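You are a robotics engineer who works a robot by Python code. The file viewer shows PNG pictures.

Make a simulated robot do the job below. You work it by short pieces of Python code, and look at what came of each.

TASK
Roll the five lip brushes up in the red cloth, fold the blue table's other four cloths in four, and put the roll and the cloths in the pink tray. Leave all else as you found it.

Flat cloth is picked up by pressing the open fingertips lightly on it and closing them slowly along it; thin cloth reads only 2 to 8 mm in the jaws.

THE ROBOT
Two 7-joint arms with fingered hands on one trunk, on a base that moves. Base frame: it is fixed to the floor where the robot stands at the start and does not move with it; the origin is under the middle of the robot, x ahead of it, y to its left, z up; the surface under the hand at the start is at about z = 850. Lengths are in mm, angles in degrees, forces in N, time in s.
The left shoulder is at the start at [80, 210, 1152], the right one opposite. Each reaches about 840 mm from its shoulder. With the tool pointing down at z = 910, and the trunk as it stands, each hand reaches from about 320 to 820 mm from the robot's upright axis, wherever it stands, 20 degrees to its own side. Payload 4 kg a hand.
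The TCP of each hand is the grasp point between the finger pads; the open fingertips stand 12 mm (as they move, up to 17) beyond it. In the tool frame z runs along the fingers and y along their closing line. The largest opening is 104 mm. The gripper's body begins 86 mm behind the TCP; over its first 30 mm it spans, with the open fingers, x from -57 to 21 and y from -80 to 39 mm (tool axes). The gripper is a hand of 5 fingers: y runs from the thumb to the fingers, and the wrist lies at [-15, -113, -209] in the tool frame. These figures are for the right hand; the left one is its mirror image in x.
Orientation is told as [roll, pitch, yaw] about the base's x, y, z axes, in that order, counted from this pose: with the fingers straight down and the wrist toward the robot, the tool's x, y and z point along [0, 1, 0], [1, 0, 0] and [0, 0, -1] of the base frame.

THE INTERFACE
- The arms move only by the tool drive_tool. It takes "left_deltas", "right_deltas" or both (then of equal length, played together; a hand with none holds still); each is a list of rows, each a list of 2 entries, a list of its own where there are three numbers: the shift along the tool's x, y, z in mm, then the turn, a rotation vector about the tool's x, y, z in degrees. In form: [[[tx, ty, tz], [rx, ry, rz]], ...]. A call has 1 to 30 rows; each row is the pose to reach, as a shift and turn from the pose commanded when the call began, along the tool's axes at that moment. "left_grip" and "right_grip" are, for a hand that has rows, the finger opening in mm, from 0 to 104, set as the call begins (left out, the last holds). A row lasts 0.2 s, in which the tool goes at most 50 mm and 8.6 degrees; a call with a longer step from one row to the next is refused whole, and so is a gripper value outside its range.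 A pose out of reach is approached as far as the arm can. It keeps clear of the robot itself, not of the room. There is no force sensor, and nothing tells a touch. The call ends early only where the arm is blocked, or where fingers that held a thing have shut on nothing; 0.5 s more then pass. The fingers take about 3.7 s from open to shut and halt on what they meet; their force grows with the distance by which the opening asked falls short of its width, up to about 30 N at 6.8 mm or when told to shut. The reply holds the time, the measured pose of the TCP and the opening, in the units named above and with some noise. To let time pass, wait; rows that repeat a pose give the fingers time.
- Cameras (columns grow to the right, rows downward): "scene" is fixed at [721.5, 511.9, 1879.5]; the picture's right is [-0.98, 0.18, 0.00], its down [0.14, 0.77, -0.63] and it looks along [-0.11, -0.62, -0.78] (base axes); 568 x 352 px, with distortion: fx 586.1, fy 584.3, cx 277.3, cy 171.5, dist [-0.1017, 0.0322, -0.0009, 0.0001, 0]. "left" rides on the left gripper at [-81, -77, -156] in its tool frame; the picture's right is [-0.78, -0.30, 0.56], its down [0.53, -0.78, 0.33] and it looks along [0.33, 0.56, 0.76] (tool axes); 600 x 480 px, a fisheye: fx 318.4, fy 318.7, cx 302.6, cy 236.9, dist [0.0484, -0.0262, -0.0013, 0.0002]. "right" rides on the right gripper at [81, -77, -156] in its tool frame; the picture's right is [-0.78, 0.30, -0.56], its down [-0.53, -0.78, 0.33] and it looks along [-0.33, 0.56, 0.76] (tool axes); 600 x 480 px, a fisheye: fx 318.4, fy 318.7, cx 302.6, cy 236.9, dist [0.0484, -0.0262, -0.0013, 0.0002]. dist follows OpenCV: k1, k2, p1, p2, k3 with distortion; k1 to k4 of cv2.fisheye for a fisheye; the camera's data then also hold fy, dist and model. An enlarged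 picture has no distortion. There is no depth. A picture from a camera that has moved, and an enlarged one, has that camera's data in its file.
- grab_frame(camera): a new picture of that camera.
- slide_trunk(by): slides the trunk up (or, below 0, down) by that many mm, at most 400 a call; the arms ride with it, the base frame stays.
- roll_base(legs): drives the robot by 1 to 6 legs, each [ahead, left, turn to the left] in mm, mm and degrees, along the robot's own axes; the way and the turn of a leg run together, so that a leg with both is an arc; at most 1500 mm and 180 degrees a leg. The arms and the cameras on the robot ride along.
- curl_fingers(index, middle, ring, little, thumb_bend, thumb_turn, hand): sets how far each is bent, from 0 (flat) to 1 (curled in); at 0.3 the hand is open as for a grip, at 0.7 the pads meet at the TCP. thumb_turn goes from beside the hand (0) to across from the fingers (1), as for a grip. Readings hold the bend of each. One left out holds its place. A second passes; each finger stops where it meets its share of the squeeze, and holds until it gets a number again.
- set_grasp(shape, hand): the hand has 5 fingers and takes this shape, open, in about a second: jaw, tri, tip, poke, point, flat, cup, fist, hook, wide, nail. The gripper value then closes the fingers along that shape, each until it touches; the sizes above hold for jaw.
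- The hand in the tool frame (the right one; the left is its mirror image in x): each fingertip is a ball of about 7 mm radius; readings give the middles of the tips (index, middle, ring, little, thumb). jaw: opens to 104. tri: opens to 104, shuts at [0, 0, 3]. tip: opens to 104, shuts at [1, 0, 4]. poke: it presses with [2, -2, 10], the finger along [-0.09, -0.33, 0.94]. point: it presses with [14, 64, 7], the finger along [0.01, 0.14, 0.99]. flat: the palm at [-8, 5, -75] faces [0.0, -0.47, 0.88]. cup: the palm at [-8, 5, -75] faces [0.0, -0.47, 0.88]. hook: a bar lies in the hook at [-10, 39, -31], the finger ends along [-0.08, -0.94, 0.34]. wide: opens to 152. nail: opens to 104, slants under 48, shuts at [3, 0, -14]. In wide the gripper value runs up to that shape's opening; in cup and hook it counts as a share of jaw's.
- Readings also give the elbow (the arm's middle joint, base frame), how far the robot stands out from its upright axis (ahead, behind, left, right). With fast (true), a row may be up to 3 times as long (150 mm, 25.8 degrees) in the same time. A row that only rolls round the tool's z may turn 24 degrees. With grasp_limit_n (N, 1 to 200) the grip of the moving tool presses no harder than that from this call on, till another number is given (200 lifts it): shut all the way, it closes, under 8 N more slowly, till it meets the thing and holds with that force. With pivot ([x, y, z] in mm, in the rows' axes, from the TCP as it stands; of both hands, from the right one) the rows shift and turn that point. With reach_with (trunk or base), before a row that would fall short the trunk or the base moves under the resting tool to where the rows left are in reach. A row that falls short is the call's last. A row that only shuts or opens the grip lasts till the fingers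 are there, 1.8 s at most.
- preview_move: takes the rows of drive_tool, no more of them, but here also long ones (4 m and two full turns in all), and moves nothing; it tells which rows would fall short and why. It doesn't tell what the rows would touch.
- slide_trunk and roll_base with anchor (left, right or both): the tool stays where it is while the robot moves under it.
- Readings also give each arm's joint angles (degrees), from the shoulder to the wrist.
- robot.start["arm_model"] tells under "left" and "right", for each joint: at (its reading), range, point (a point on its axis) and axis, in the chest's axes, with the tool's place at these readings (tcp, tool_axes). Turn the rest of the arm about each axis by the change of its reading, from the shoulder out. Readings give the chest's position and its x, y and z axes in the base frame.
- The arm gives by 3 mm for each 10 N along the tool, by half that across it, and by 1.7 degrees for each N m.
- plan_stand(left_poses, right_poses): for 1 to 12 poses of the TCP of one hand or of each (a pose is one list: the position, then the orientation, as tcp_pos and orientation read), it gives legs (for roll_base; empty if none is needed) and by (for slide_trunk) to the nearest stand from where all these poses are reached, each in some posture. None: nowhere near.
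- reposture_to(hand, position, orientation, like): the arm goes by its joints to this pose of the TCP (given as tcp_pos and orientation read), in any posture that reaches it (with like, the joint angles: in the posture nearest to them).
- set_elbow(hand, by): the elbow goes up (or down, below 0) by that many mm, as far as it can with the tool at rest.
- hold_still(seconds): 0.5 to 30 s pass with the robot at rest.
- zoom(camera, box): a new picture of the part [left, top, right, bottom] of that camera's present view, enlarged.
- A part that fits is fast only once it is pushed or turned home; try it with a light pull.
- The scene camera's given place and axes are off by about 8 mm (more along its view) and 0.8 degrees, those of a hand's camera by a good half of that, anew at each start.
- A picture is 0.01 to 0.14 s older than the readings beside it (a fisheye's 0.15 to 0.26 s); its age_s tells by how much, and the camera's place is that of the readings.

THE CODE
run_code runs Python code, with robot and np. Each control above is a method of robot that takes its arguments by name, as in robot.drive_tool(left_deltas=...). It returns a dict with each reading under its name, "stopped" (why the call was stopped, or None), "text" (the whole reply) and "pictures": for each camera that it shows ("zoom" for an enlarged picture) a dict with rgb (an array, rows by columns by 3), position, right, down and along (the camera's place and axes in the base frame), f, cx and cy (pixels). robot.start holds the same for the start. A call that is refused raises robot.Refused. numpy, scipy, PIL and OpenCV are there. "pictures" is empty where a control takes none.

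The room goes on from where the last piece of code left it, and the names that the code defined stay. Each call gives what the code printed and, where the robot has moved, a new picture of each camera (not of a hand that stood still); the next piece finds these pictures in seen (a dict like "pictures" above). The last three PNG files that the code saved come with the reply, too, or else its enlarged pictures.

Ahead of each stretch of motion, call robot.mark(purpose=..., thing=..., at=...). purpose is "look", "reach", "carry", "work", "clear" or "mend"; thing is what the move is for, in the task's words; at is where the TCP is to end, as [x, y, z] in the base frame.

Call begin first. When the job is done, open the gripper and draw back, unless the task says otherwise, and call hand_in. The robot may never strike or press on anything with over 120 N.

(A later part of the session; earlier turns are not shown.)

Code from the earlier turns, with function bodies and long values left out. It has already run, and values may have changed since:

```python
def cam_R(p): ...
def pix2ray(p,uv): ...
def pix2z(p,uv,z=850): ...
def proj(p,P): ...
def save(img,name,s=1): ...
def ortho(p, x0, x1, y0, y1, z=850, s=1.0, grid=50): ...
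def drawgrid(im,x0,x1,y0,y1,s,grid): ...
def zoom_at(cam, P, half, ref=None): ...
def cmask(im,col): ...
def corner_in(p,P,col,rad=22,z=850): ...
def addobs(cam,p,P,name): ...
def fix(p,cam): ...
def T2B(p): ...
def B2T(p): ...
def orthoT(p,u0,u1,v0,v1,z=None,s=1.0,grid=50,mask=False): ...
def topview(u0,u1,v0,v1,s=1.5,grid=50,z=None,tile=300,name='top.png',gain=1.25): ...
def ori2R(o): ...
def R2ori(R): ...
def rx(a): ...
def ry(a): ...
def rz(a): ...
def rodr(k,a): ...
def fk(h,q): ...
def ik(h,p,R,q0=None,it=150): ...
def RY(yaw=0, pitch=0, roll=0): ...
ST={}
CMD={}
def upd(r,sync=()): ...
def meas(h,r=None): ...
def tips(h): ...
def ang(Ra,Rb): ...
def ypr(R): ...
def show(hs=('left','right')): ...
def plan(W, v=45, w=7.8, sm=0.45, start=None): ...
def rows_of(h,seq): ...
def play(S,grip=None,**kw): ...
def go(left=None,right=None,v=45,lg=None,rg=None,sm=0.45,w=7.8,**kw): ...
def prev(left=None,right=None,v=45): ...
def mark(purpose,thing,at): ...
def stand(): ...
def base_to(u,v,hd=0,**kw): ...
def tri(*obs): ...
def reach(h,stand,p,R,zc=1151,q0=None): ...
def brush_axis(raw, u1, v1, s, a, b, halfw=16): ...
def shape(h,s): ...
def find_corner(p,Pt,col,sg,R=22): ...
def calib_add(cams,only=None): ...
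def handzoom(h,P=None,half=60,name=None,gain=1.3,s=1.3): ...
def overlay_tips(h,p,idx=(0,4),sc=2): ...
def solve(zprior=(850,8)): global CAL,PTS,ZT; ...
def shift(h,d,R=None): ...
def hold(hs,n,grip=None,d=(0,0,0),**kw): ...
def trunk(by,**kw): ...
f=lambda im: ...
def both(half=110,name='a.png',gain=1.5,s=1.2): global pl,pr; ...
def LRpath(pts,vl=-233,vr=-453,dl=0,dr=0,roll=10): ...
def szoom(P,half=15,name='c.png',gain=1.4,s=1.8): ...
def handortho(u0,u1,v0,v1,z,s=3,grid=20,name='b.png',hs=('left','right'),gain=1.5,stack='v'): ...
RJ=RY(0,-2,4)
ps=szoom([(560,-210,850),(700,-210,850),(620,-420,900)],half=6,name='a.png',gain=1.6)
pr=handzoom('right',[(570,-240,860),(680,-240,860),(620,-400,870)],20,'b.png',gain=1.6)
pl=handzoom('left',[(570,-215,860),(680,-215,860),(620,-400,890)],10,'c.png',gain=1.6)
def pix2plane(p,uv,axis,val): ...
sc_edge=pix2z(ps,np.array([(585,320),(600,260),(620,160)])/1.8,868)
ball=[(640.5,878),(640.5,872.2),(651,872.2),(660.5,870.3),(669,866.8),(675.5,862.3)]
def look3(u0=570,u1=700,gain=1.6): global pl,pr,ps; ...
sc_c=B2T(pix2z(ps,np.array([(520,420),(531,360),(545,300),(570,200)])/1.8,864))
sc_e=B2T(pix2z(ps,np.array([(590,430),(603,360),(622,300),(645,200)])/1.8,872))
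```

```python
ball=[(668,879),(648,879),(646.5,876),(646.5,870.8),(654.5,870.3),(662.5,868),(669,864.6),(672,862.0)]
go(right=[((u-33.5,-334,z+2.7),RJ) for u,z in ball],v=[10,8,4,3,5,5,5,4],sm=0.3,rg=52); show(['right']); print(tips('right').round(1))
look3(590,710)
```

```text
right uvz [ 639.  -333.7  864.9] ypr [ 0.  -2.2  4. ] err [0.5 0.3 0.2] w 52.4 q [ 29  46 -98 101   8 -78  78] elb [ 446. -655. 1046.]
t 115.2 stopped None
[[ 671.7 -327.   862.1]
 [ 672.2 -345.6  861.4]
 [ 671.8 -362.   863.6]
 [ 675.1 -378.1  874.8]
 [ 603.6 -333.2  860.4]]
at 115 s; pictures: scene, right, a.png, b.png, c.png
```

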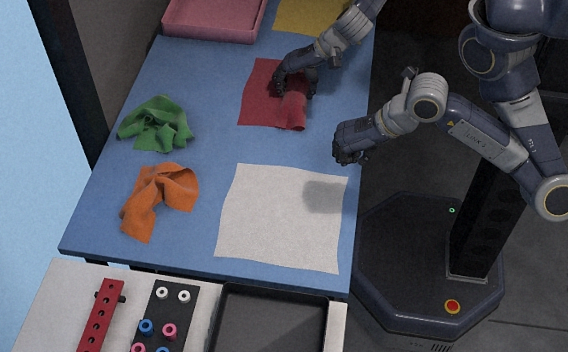

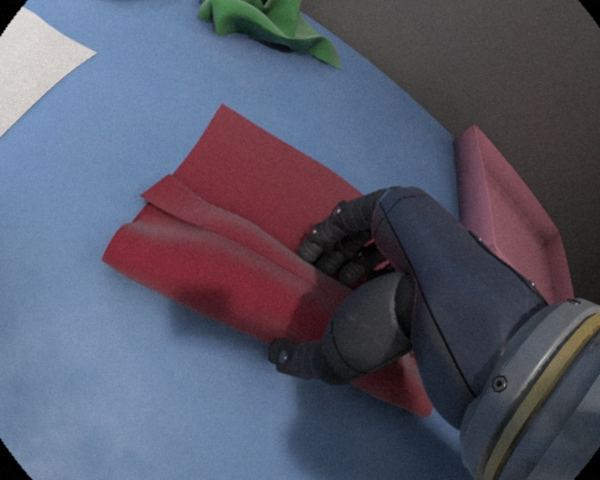

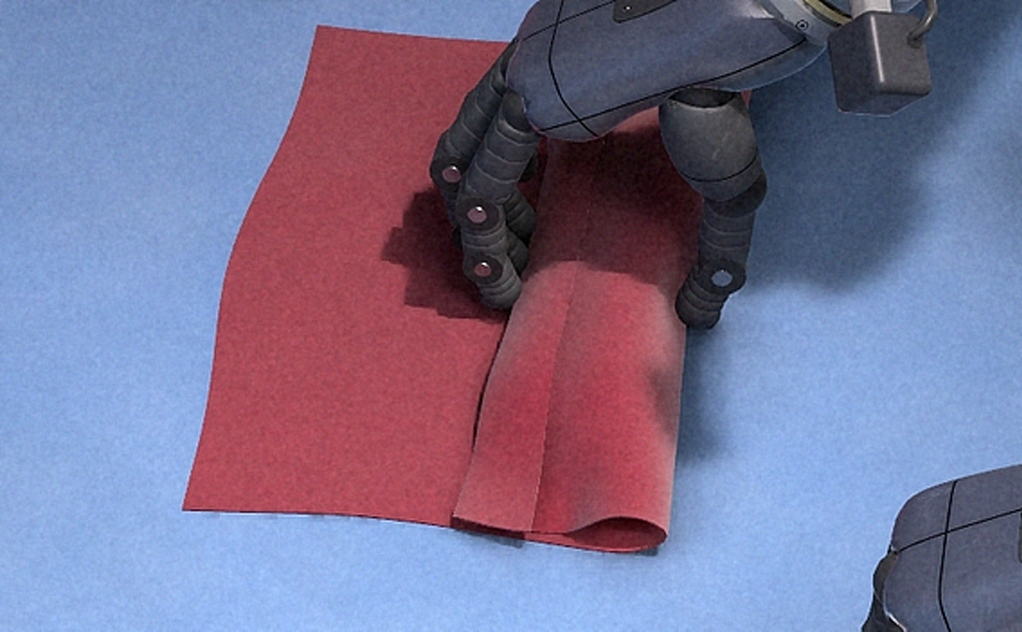

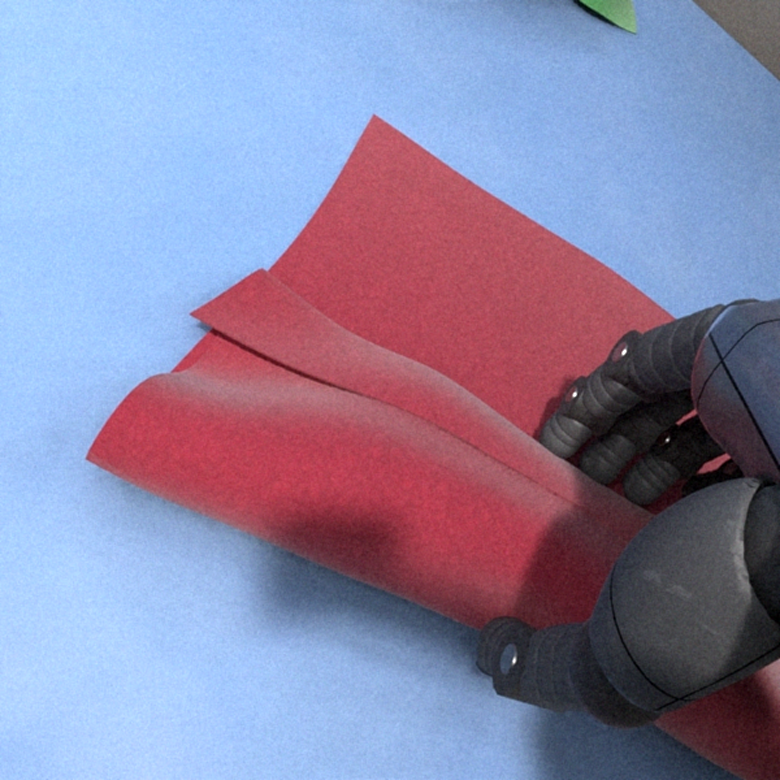

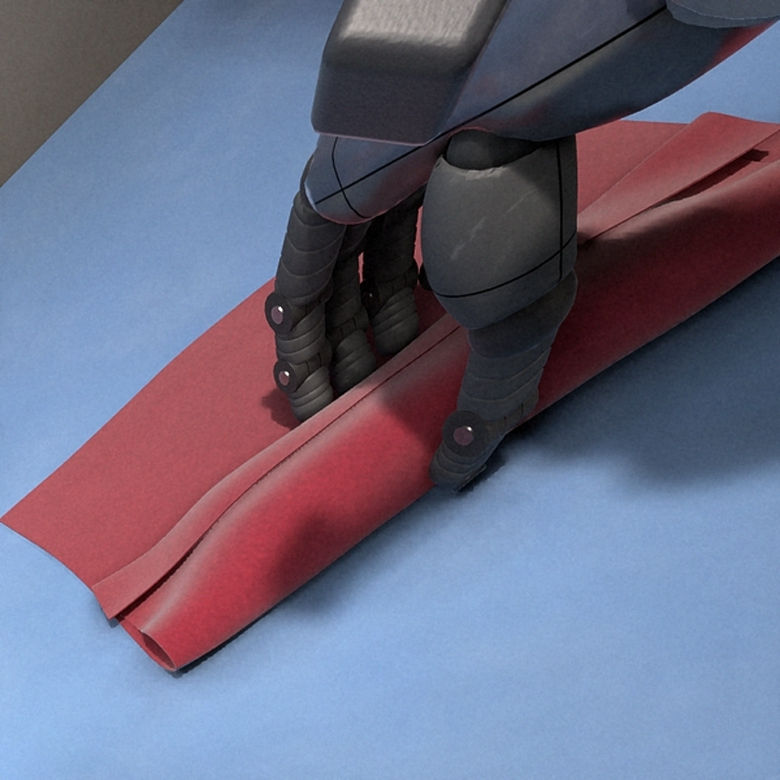

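```python
hold(['right'],4,38,d=(3,0,0),grasp_limit_n=7); show(['right']); print(tips('right').round(1))
look3(590,710)
```

```text
right uvz [ 641.4 -334.   865.5] ypr [ 0.  -2.2  4. ] err [-0.1  0.   0.8] w 34.4 q [ 29  46 -98 100   9 -78  78] elb [ 446. -655. 1047.]
t 116.9 stopped None
[[ 665.1 -327.9  862.9]
 [ 663.7 -344.1  861.1]
 [ 661.4 -362.4  864. ]
 [ 661.4 -377.2  875.1]
 [ 613.2 -332.9  861.5]]
at 119 s; pictures: scene, right, a.png, b.png, c.png
```

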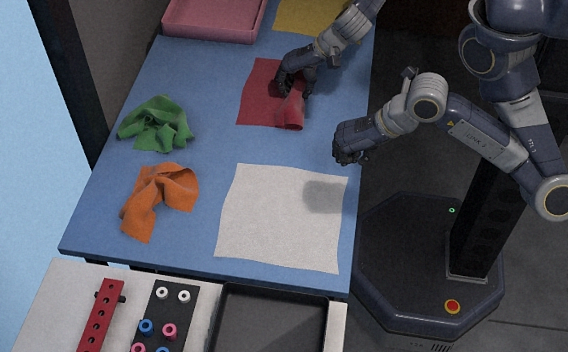

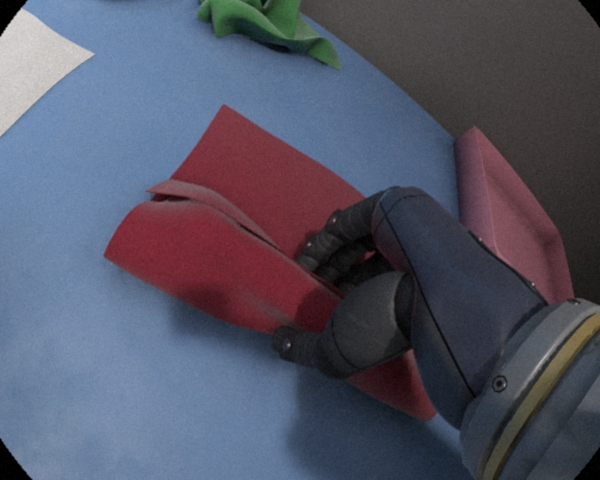

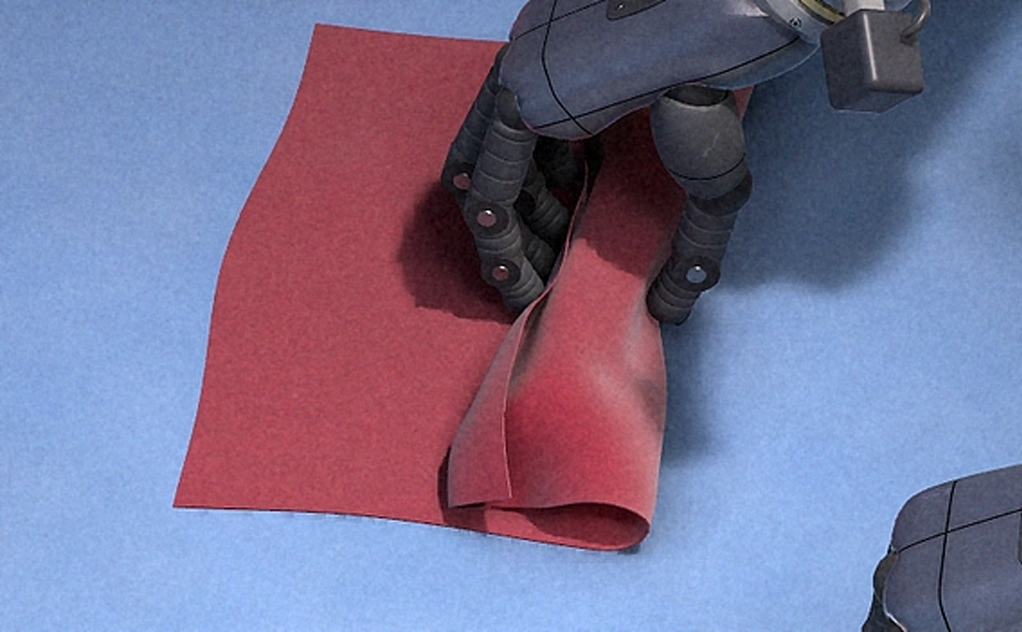

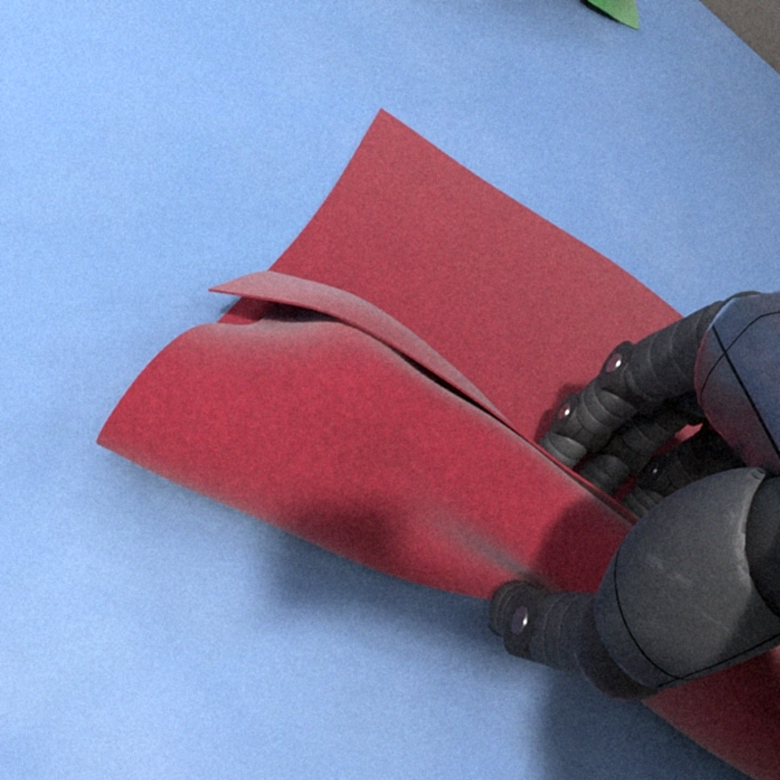

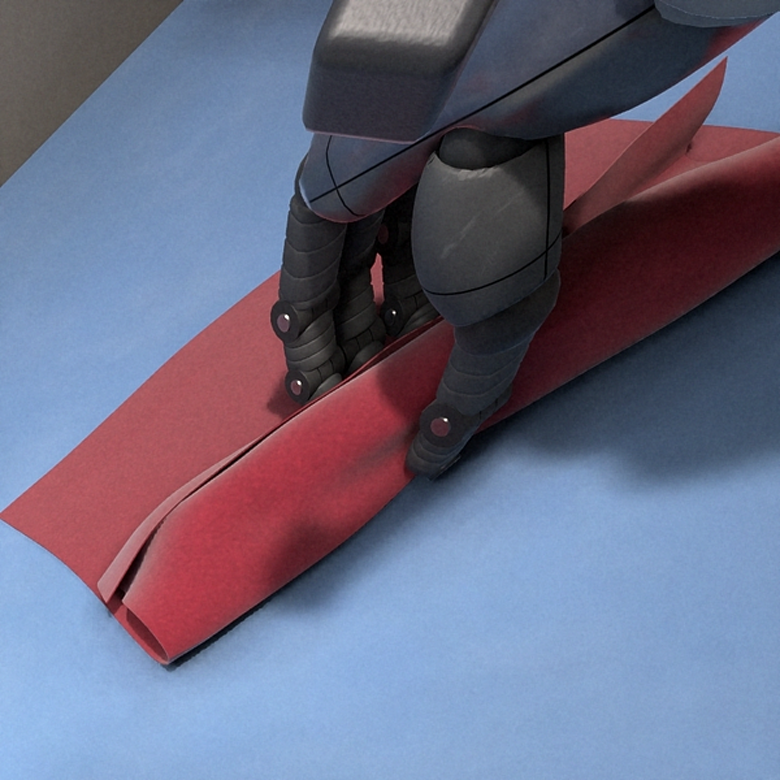

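```python
def pose_for(tipP,off,R): return (np.array(tipP,float)-R@np.array(off,float),R)
print(ST['right_fingertips'])
W=[pose_for((664.5+du,-345,z),(-11,y,4),RY(0,p,4)) for du,z,p,y in [(0.5,860.5,8,22),(1.5,860.5,18,20.5),(3,860.5,27,20)]]
go(right=W,v=5,w=4.5,rg=31); show(['right']); print(tips('right').round(1))
look3(590,720)
```

```text
[[5.8, 23.6, 3.9], [-10.5, 22.1, 4.5], [-28.5, 19.9, 0.3], [-42.5, 20.3, -11.8], [0.9, -28.3, 3.0]]
right uvz [ 651.9 -333.3  874.5] ypr [ 0.1 26.8  4.1] err [0.1 1.  0.7] w 29.1 q [ 17  56 -78  80  47 -86  59] elb [ 493. -623. 1078.]
t 121.2 stopped None
[[ 671.4 -327.2  860.8]
 [ 669.3 -343.5  859.9]
 [ 671.8 -360.4  862.2]
 [ 678.3 -376.   871.1]
 [ 629.4 -333.1  882.1]]
at 121 s; pictures: scene, right, a.png, b.png, c.png
```

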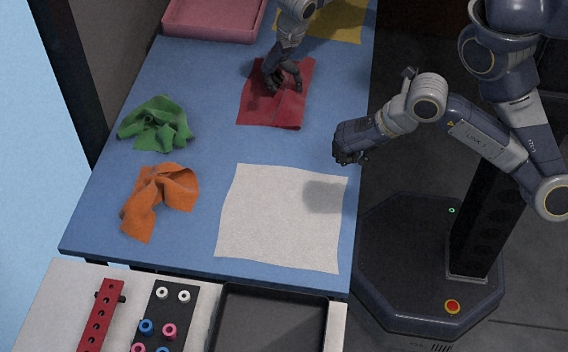

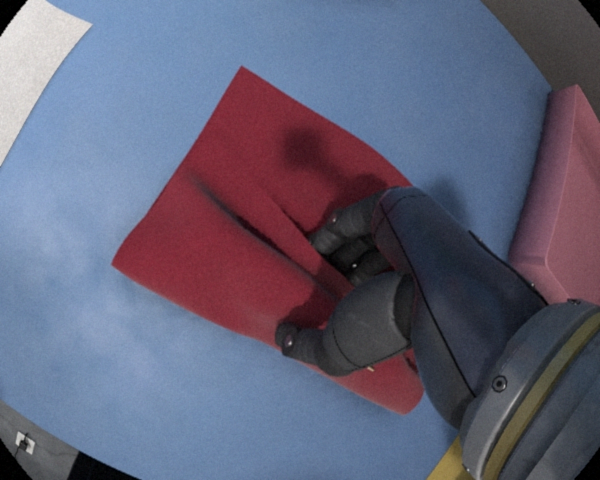

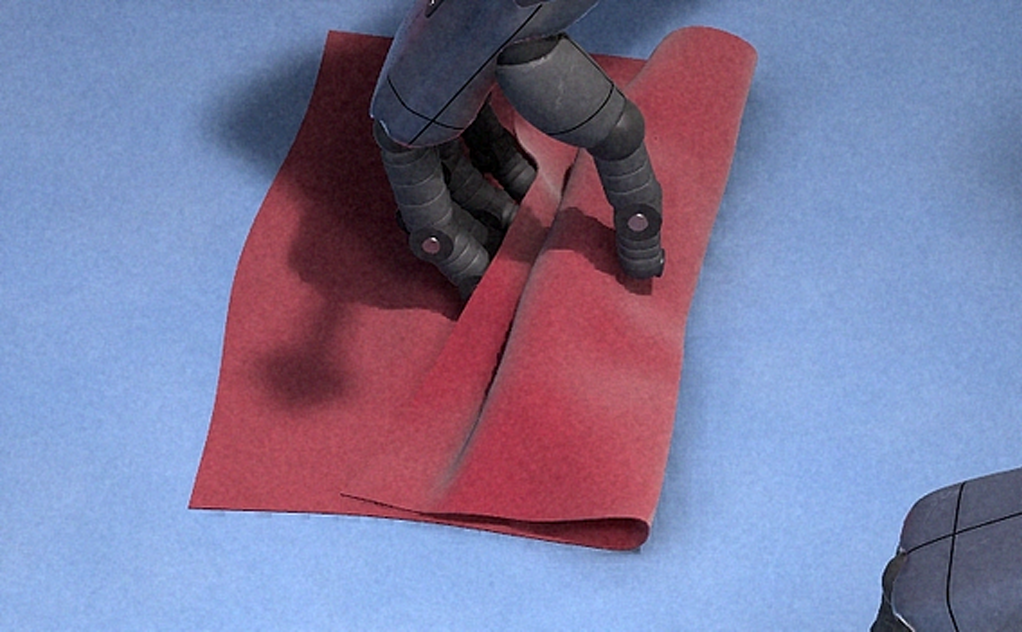

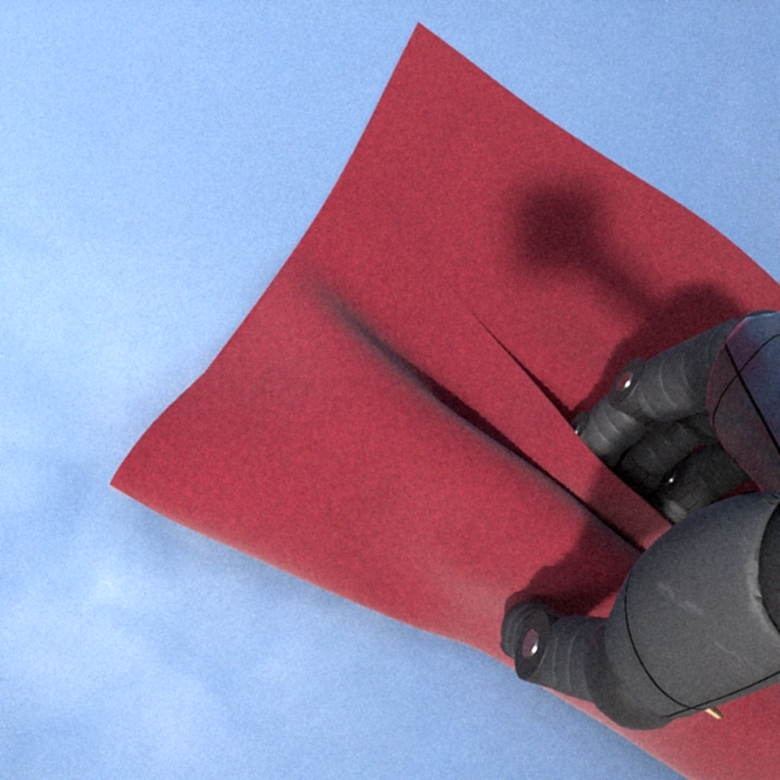

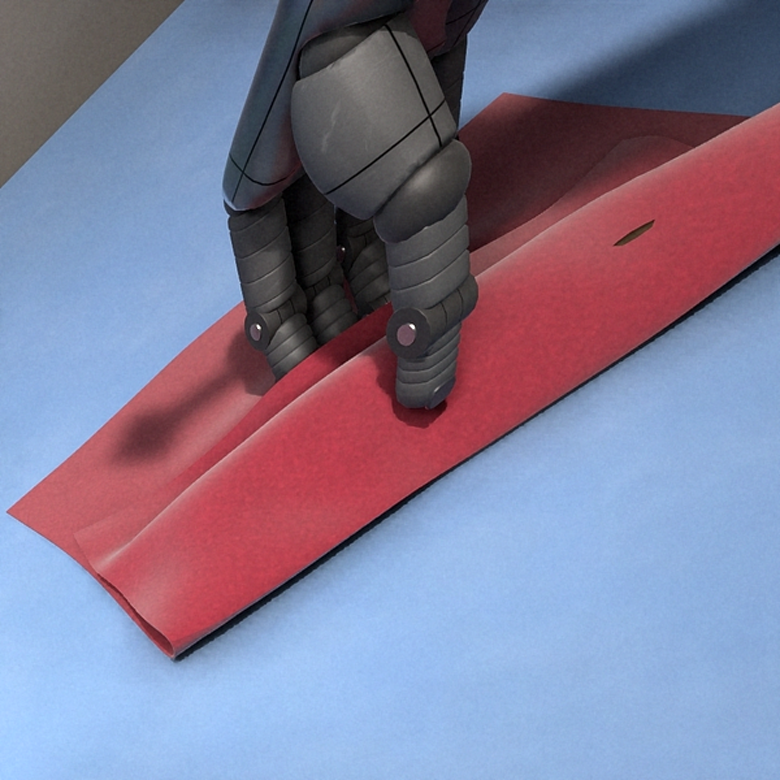

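```python
mark('clear','red cloth',(735,-440,915))
go(right=[shift('right',(8,0,5)),shift('right',(38,-5,14),RY(3,20,3)),((735,-440,915),RY(35,3,0))],v=[6,12,30]); show(['right'])
shape('right','tip')
raw=topview(570,790,-490,-190,s=3.5,z=ZT+2,name='a.png',tile=160,grid=10,gain=1.6)
ps=szoom([(590,-210,850),(720,-210,850),(655,-460,880)],half=6,name='b.png',gain=1.6)
pl=handzoom('left',[(590,-215,860),(720,-215,860),(655,-460,880)],10,'c.png',gain=1.6)
```

```text
right uvz [ 735.3 -439.7  914.8] ypr [35.2  2.9 -0.2] err [ 0.3  0.3 -0.2] w 29.1 q [ 42  60 -83  86  55 -60   6] elb [ 442. -718. 1098.]
t 123.7 stopped None
at 130 s; pictures: scene, right, a.png, b.png, c.png
```

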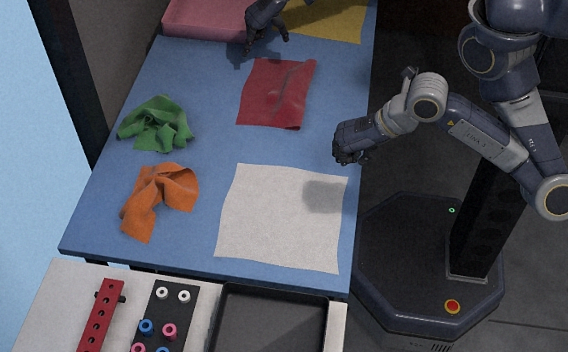

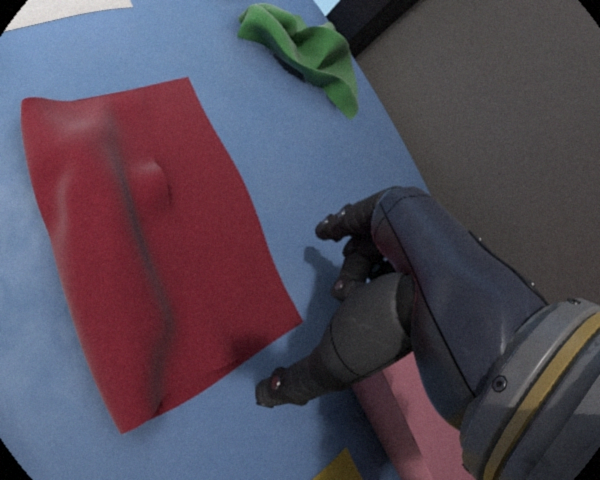

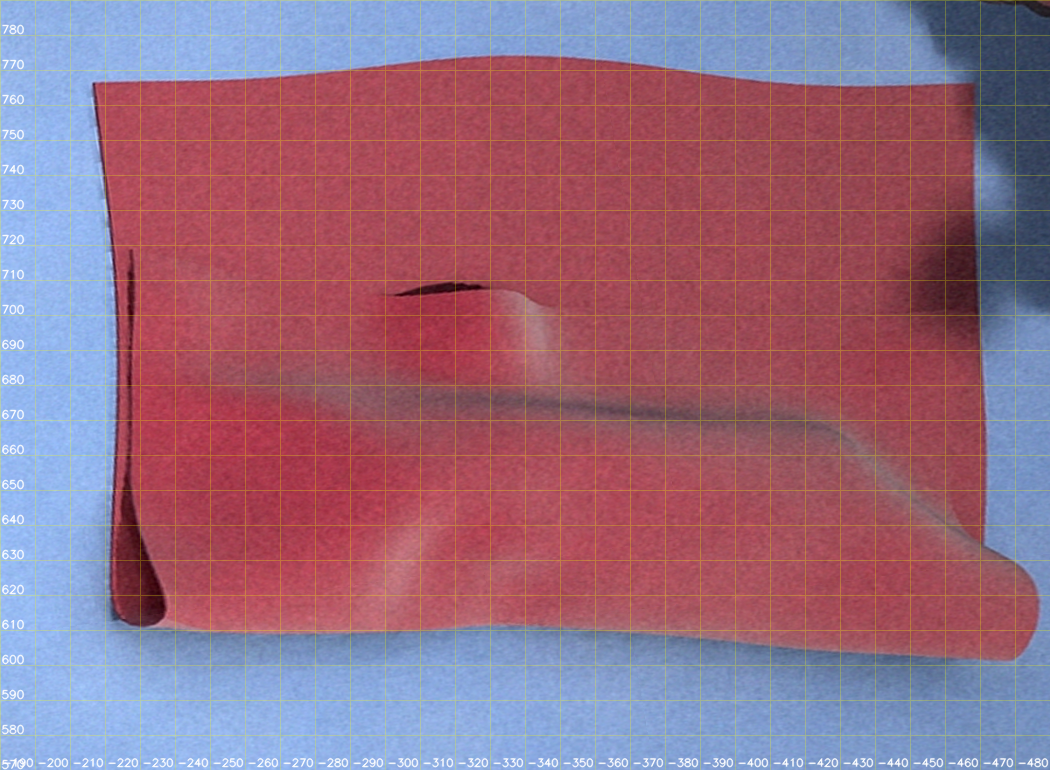

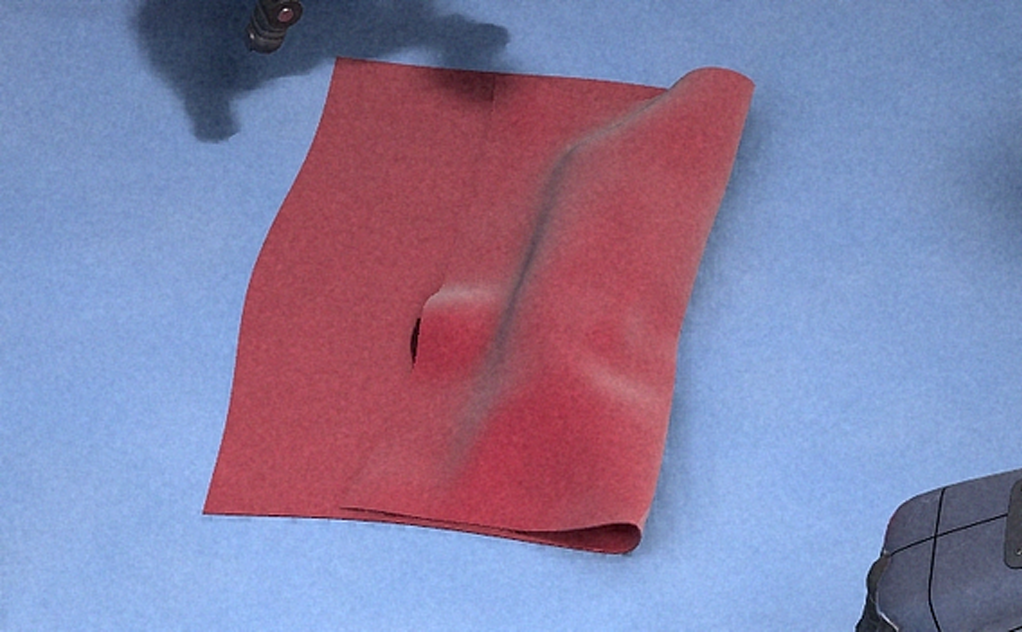

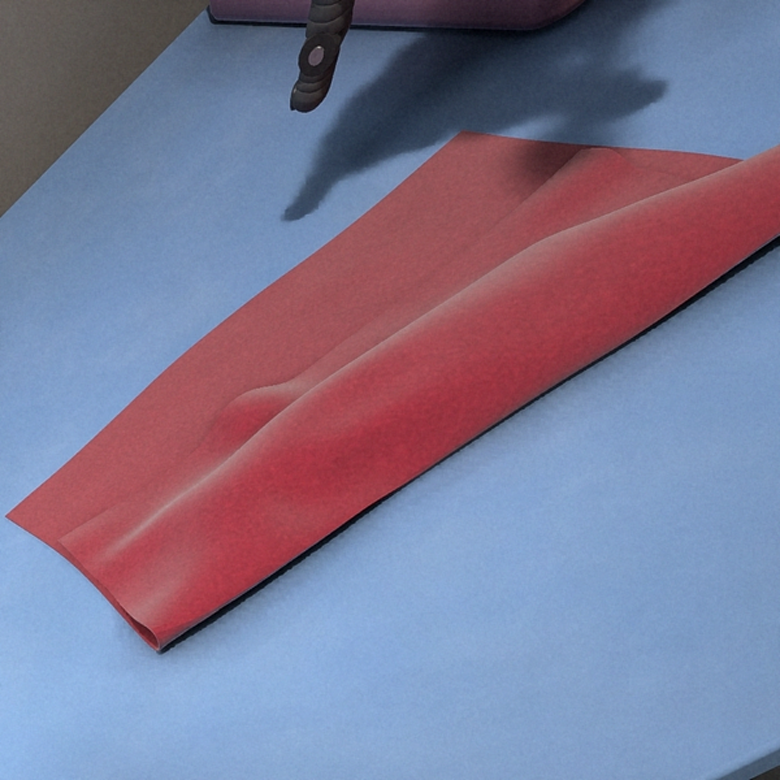

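```python
mark('reach','far corners of the red cloth',(743.5,-244,860))
RLd=RY(-45,1,0); RRd=RY(45,-0.7,0)
L=[((620,-170,940),RY(-25,0,0)),((743.5,-244,890),RLd),((743.5,-244,866),RLd),((743.5,-244,859),RLd)]
R=[((738,-442,910),RY(40,0,0)),((743,-445,890),RRd),((743,-445,867),RRd),((743,-445,860),RRd)]
prev(L,R)
go(L[:2],R[:2],v=[25,18],lg=26,rg=26,grasp_limit_n=15); show(); print(tips('left')[[0,4]].round(1),tips('right')[[0,4]].round(1))
```

```text
every row is in reach
left fingertips at the last pose, as now bent (base frame): [[622.0, -503.0, 854.0], [621.0, -478.0, 906.0], [634.0, -469.0, 915.0], [644.0, -463.0, 921.0], [605.0, -466.0, 856.0]]
right fingertips at the last pose, as now bent (base frame): [[598.0, -648.0, 858.0], [546.0, -682.0, 907.0], [550.0, -698.0, 915.0], [554.0, -709.0, 922.0], [492.0, -698.0, 858.0]]
left uvz [ 742.6 -245.6  889.9] ypr [-44.9   1.1   0.3] err [-0.9 -1.6 -0.1] w 26.0 q [-29  33  34  80   8 -84 -48] elb [ 395. -194.  992.]
right uvz [ 743.2 -445.4  890.1] ypr [45.1 -0.7  0.1] err [ 0.2 -0.4  0.1] w 23.9 q [ 44  57 -83  81  64 -54 -14] elb [ 430. -718. 1085.]
t 136.4 stopped None
[[ 756.4 -259.7  884.6]
 [ 727.8 -231.   887.2]] [[ 757.3 -431.2  884.7]
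 [ 728.9 -460.1  887. ]]
at 136 s; pictures: scene, right, left
```

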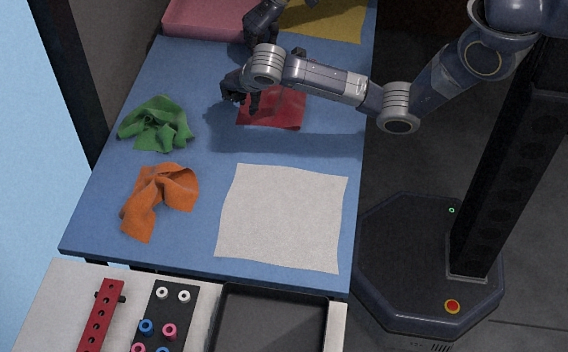

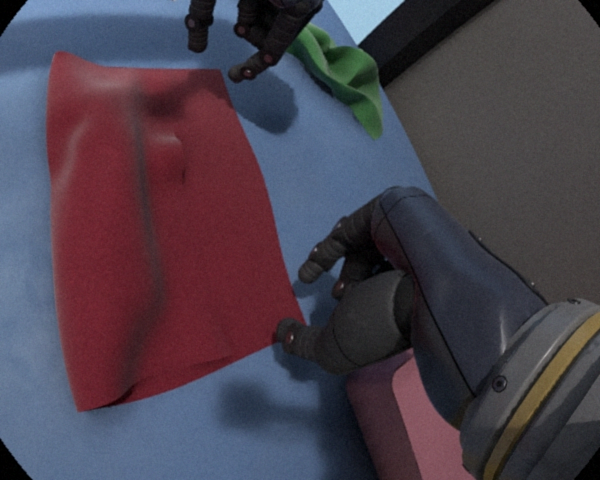

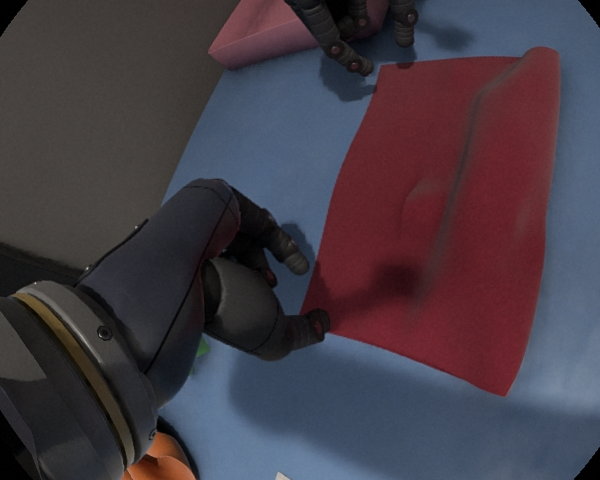

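```python
def level(h,uv,zc,yaw,roll=0,idx=(0,4)):
    f=np.array(ST[h+'_fingertips'])[list(idx)]; d=f[0]-f[-1]
    pit=np.degrees(np.arctan2(-d[2],d[1])); R=RY(yaw,pit,roll)
    err=meas(h)[0]-CMD[h][0]
    return (np.array([uv[0],uv[1],zc])-R@f.mean(0)-np.clip(err,-2,2),R)
def up(p,d): return (p[0]+np.array([0,0,d] if np.isscalar(d) else d,float),p[1])
a=level('left',(742.5,-244.5),856.5,-45); b=level('right',(743,-445),856.5,45)
go([up(a,8),a],[up(b,8),b],v=[12,4]); show(); print(tips('left')[[0,4]].round(1),tips('right')[[0,4]].round(1))
hold(['left','right'],5,0,d=(0,0,0.3),grasp_limit_n=15); show(); print(tips('left')[[0,4]].round(1),tips('right')[[0,4]].round(1))
both(45,gain=1.8)
a=handzoom('left',[tips('right')[0],tips('right')[4]],30); b=handzoom('right',[tips('left')[0],tips('left')[4]],30)
save(np.clip(np.hstack([b['rgb'],a['rgb']])*1.6,0,255).astype(np.uint8),'b.png',1.2)
```

```text
left uvz [ 742.7 -244.8  863.1] ypr [-44.9  -2.3   0.1] err [-1.  -1.9  2.5] w 26.2 q [-29  30  36  79  13 -77 -51] elb [ 379. -185.  983.]
right uvz [ 742.6 -444.   863.8] ypr [45.1 -4.1 -0.1] err [-0.1  0.6  3.2] w 24.5 q [ 46  53 -85  79  64 -47 -18] elb [ 414. -717. 1069.]
t 137.9 stopped None
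[[ 756.7 -259.1  859. ]
 [ 728.1 -230.4  859.2]] [[ 756.9 -429.6  859.6]
 [ 728.4 -458.5  859.5]]
left uvz [ 742.8 -245.3  862.8] ypr [-45.   -2.4   0. ] err [-0.9 -2.4  1.9] w 0.0 q [-29  30  36  79  14 -77 -51] elb [ 379. -185.  983.]
right uvz [ 742.8 -443.8  862.9] ypr [45.2 -4.2 -0.1] err [0.1 0.7 2. ] w 0.0 q [ 46  53 -85  79  64 -47 -18] elb [ 414. -717. 1069.]
t 140.4 stopped None
[[ 744.1 -248.4  859.1]
 [ 741.3 -240.   860.2]] [[ 744.2 -439.   858.8]
 [ 742.3 -447.8  859.8]]
at 145 s; pictures: scene, right, left, a.png, b.png
```

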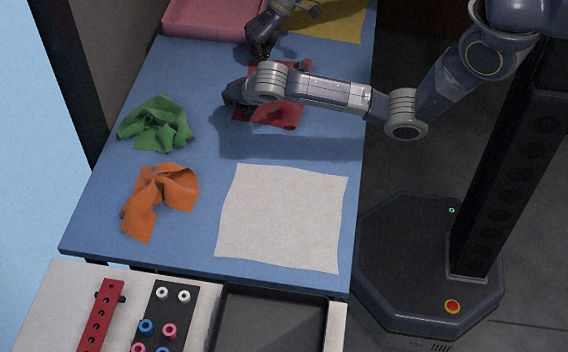

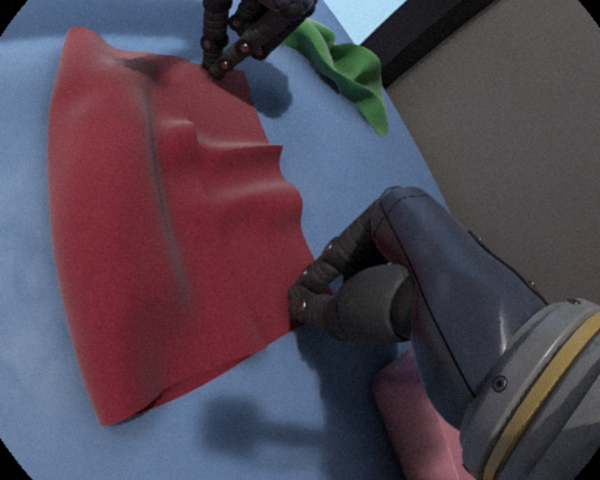

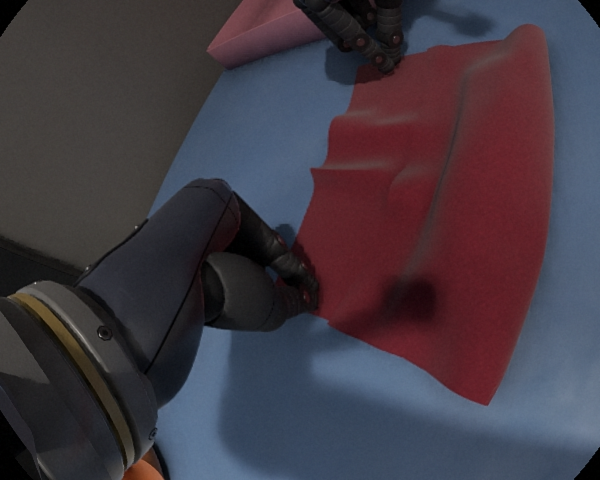

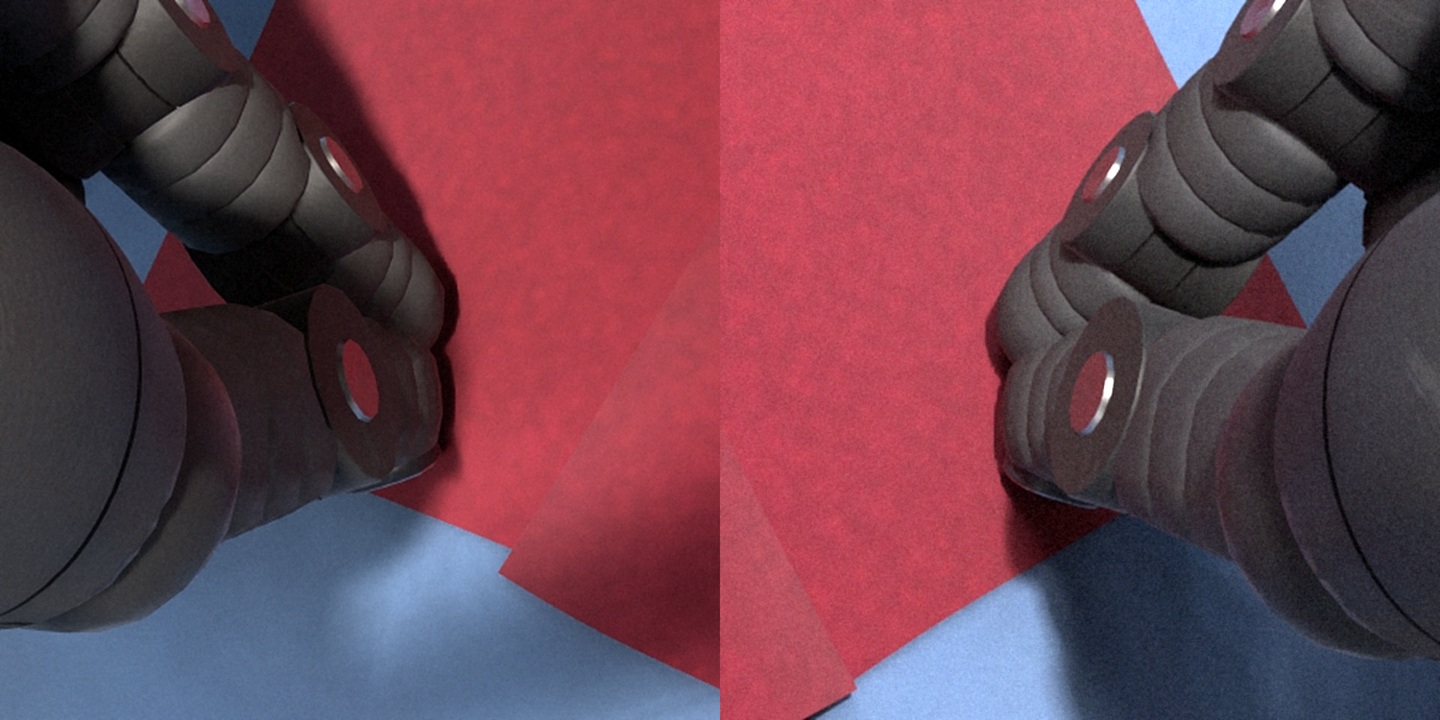

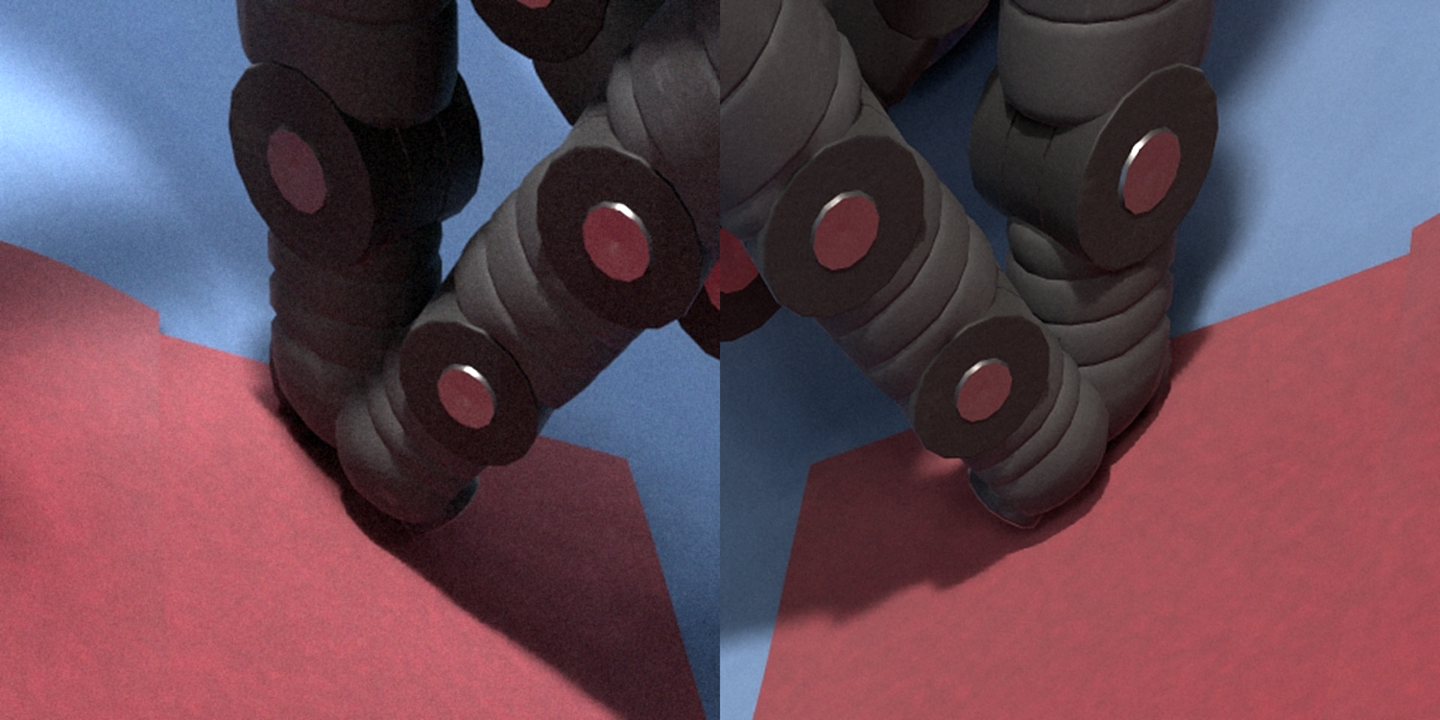

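```python
mark('mend','far corners of the red cloth',(743,-244,859))
hold(['left','right'],1,27,grasp_limit_n=5)
print(ST['left_fingertips'],ST['right_fingertips'])
go([shift('left',(0,0,-2.0),RY(-45,0,0))],[shift('right',(0,0,-2.0),RY(45,-1.2,0))],v=3); show(); print(tips('left')[[0,4]].round(1),tips('right')[[0,4]].round(1))
both(70,gain=1.8)
a=handzoom('left',[tips('right')[0],tips('right')[4]],30); b=handzoom('right',[tips('left')[0],tips('left')[4]],30)
save(np.clip(np.hstack([b['rgb'],a['rgb']])*1.6,0,255).astype(np.uint8),'b.png',1.2)
```

```text
[[-0.3, 21.2, 3.9], [8.6, -3.5, -46.8], [26.3, -7.0, -55.6], [36.3, -8.1, -61.8], [-1.1, -26.1, 1.5]] [[0.2, 19.0, 3.7], [-8.9, -3.3, -47.2], [-25.8, -6.0, -55.8], [-37.6, -8.3, -61.7], [1.1, -26.2, 1.5]]
left uvz [ 742.7 -244.8  862.9] ypr [-44.8   0.1   0.1] err [-1.  -1.9  4. ] w 25.3 q [-29  31  35  77  11 -79 -50] elb [ 386. -188.  987.]
right uvz [ 742.6 -443.6  863.1] ypr [44.9 -1.2 -0.2] err [-0.1  1.   4.2] w 26.8 q [ 44  54 -85  78  64 -50 -16] elb [ 426. -713. 1076.]
t 148.6 stopped None
[[ 757.6 -260.   859. ]
 [ 727.5 -228.6  858.5]] [[ 756.  -430.   859.8]
 [ 726.9 -458.3  859.6]]
at 149 s; pictures: scene, right, left, a.png, b.png
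```

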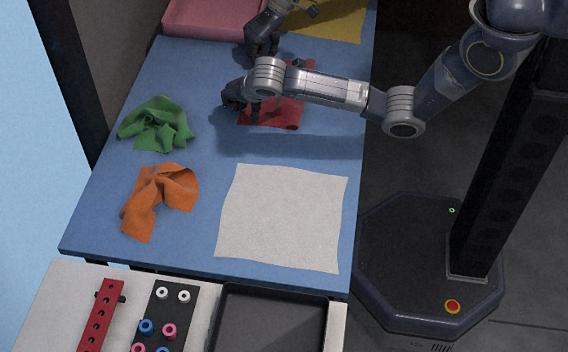

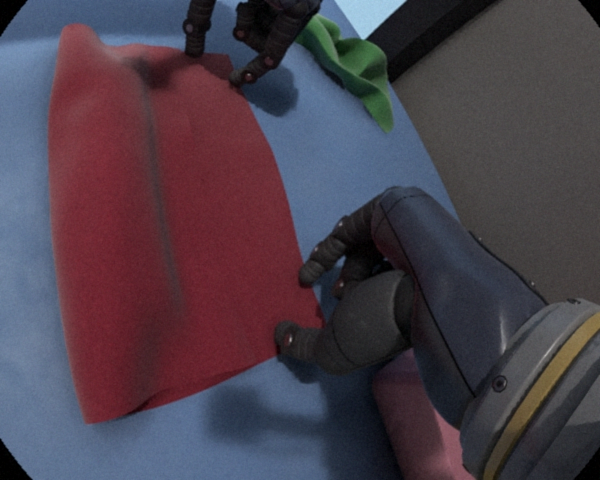

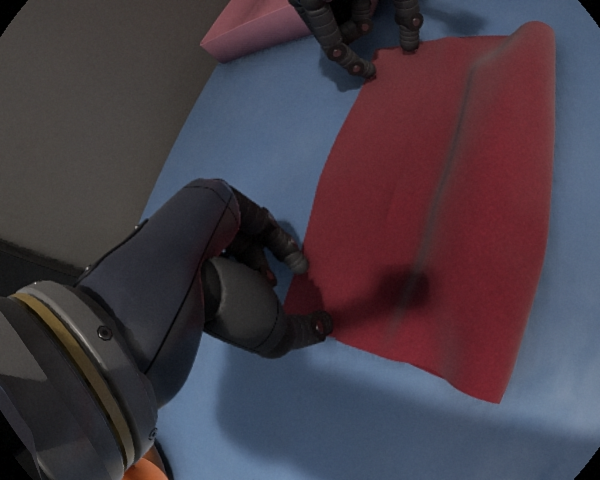

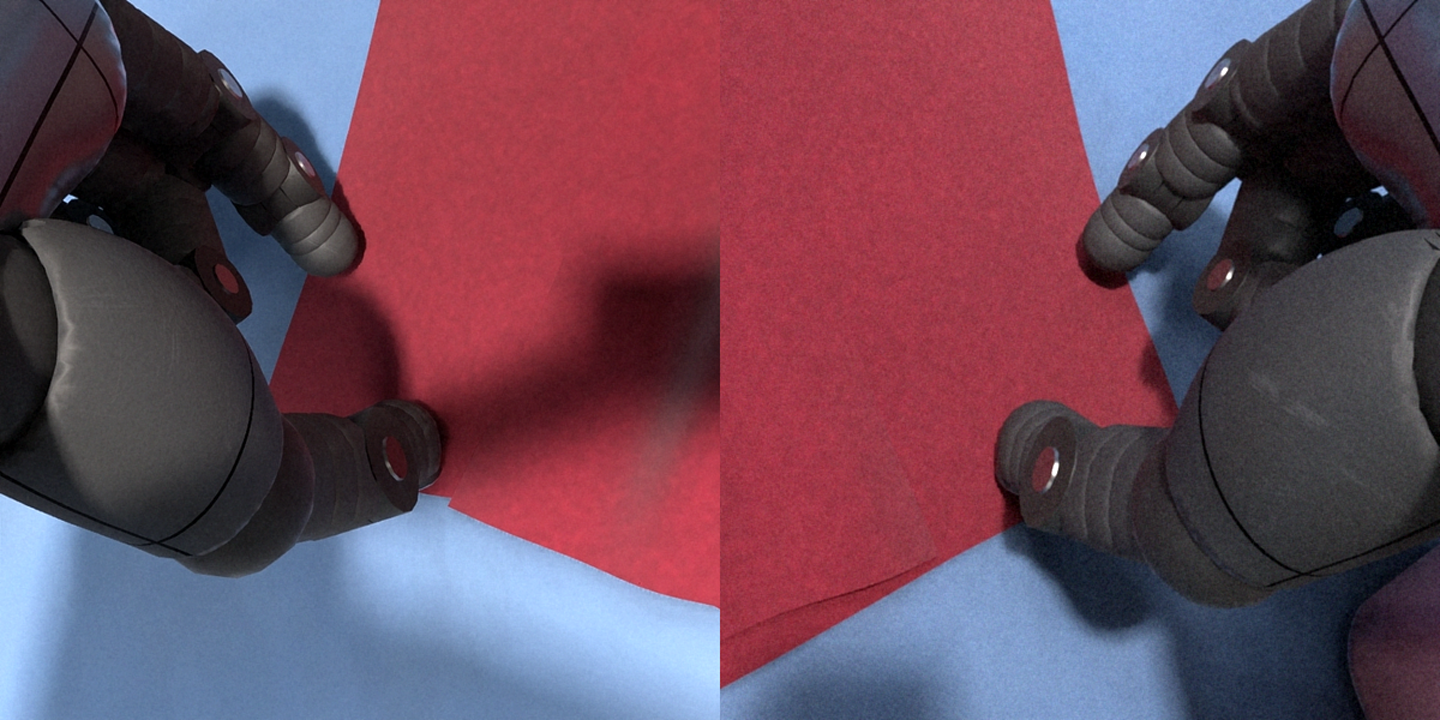

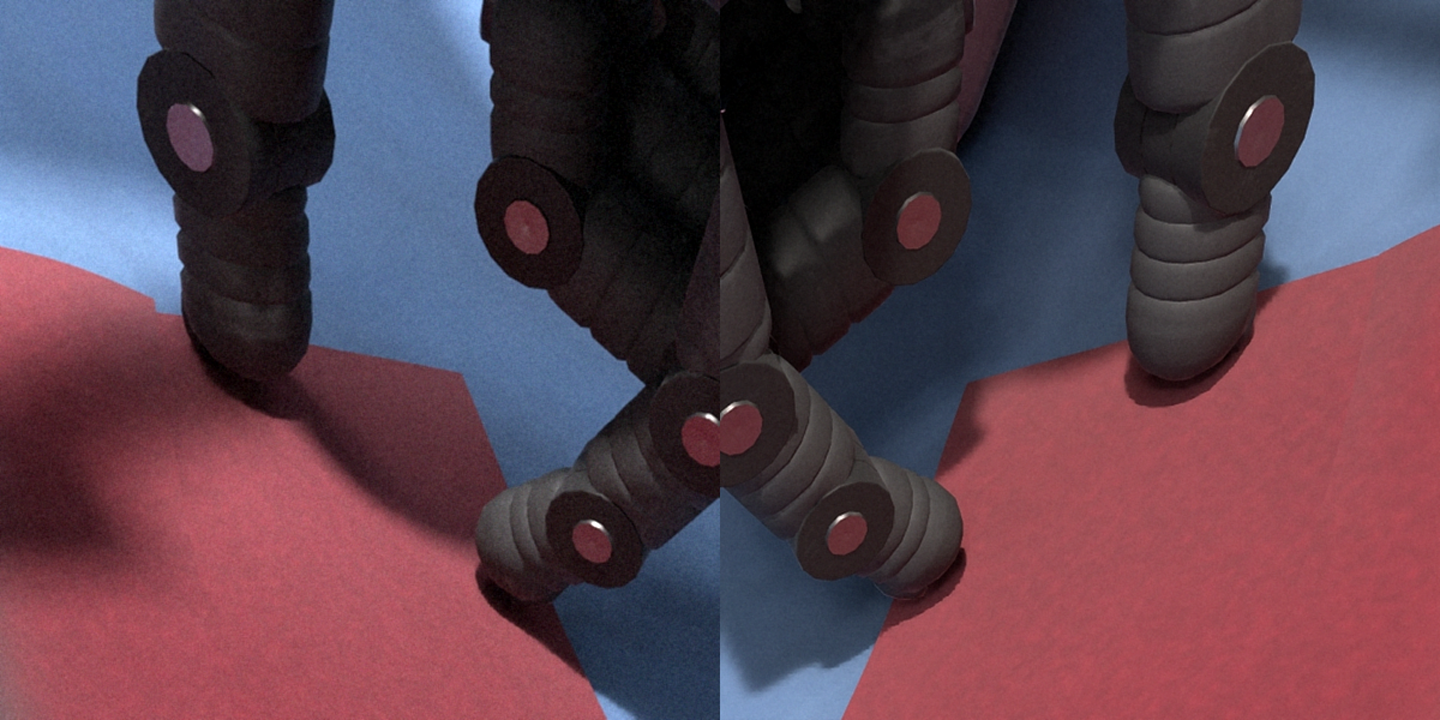

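```python
def close_along(hs,d=12,n=5,lim=15,dz=0.0,grip=0):
    S={}
    for h in hs:
        p,R=CMD[h]; y=R[:,1].copy(); y[2]=0; y/=np.linalg.norm(y); dd=d[h] if isinstance(d,dict) else d
        S[h]=[(p+(y*dd+[0,0,dz])*min(1,(i+1)/n),R) for i in range(n+1)]
    play(S,{h:grip for h in hs},grasp_limit_n=lim)
def pinchlook():
    both(70,gain=1.8)
    a=handzoom('left',[tips('right')[0],tips('right')[4]],30); b=handzoom('right',[tips('left')[0],tips('left')[4]],30)
    save(np.clip(np.hstack([b['rgb'],a['rgb']])*1.6,0,255).astype(np.uint8),'b.png',1.2)
close_along(['left','right'],d=11); show(); print(tips('left')[[0,4]].round(1),tips('right')[[0,4]].round(1)); pinchlook()
```

```text
left uvz [ 750.4 -252.7  863.3] ypr [-44.9  -0.2   0.2] err [-1.1 -2.   4.4] w 0.0 q [-29  32  34  75  10 -78 -50] elb [ 391. -191.  990.]
right uvz [ 750.  -436.5  862.7] ypr [45.  -1.3 -0.3] err [-0.5  0.3  3.8] w 0.0 q [ 42  54 -84  76  64 -49 -16] elb [ 433. -708. 1077.]
t 150.3 stopped None
[[ 751.7 -256.7  858.9]
 [ 744.7 -247.7  859.4]] [[ 752.5 -431.9  858.9]
 [ 745.2 -442.9  859.8]]
at 151 s; pictures: scene, right, left, a.png, b.png
```

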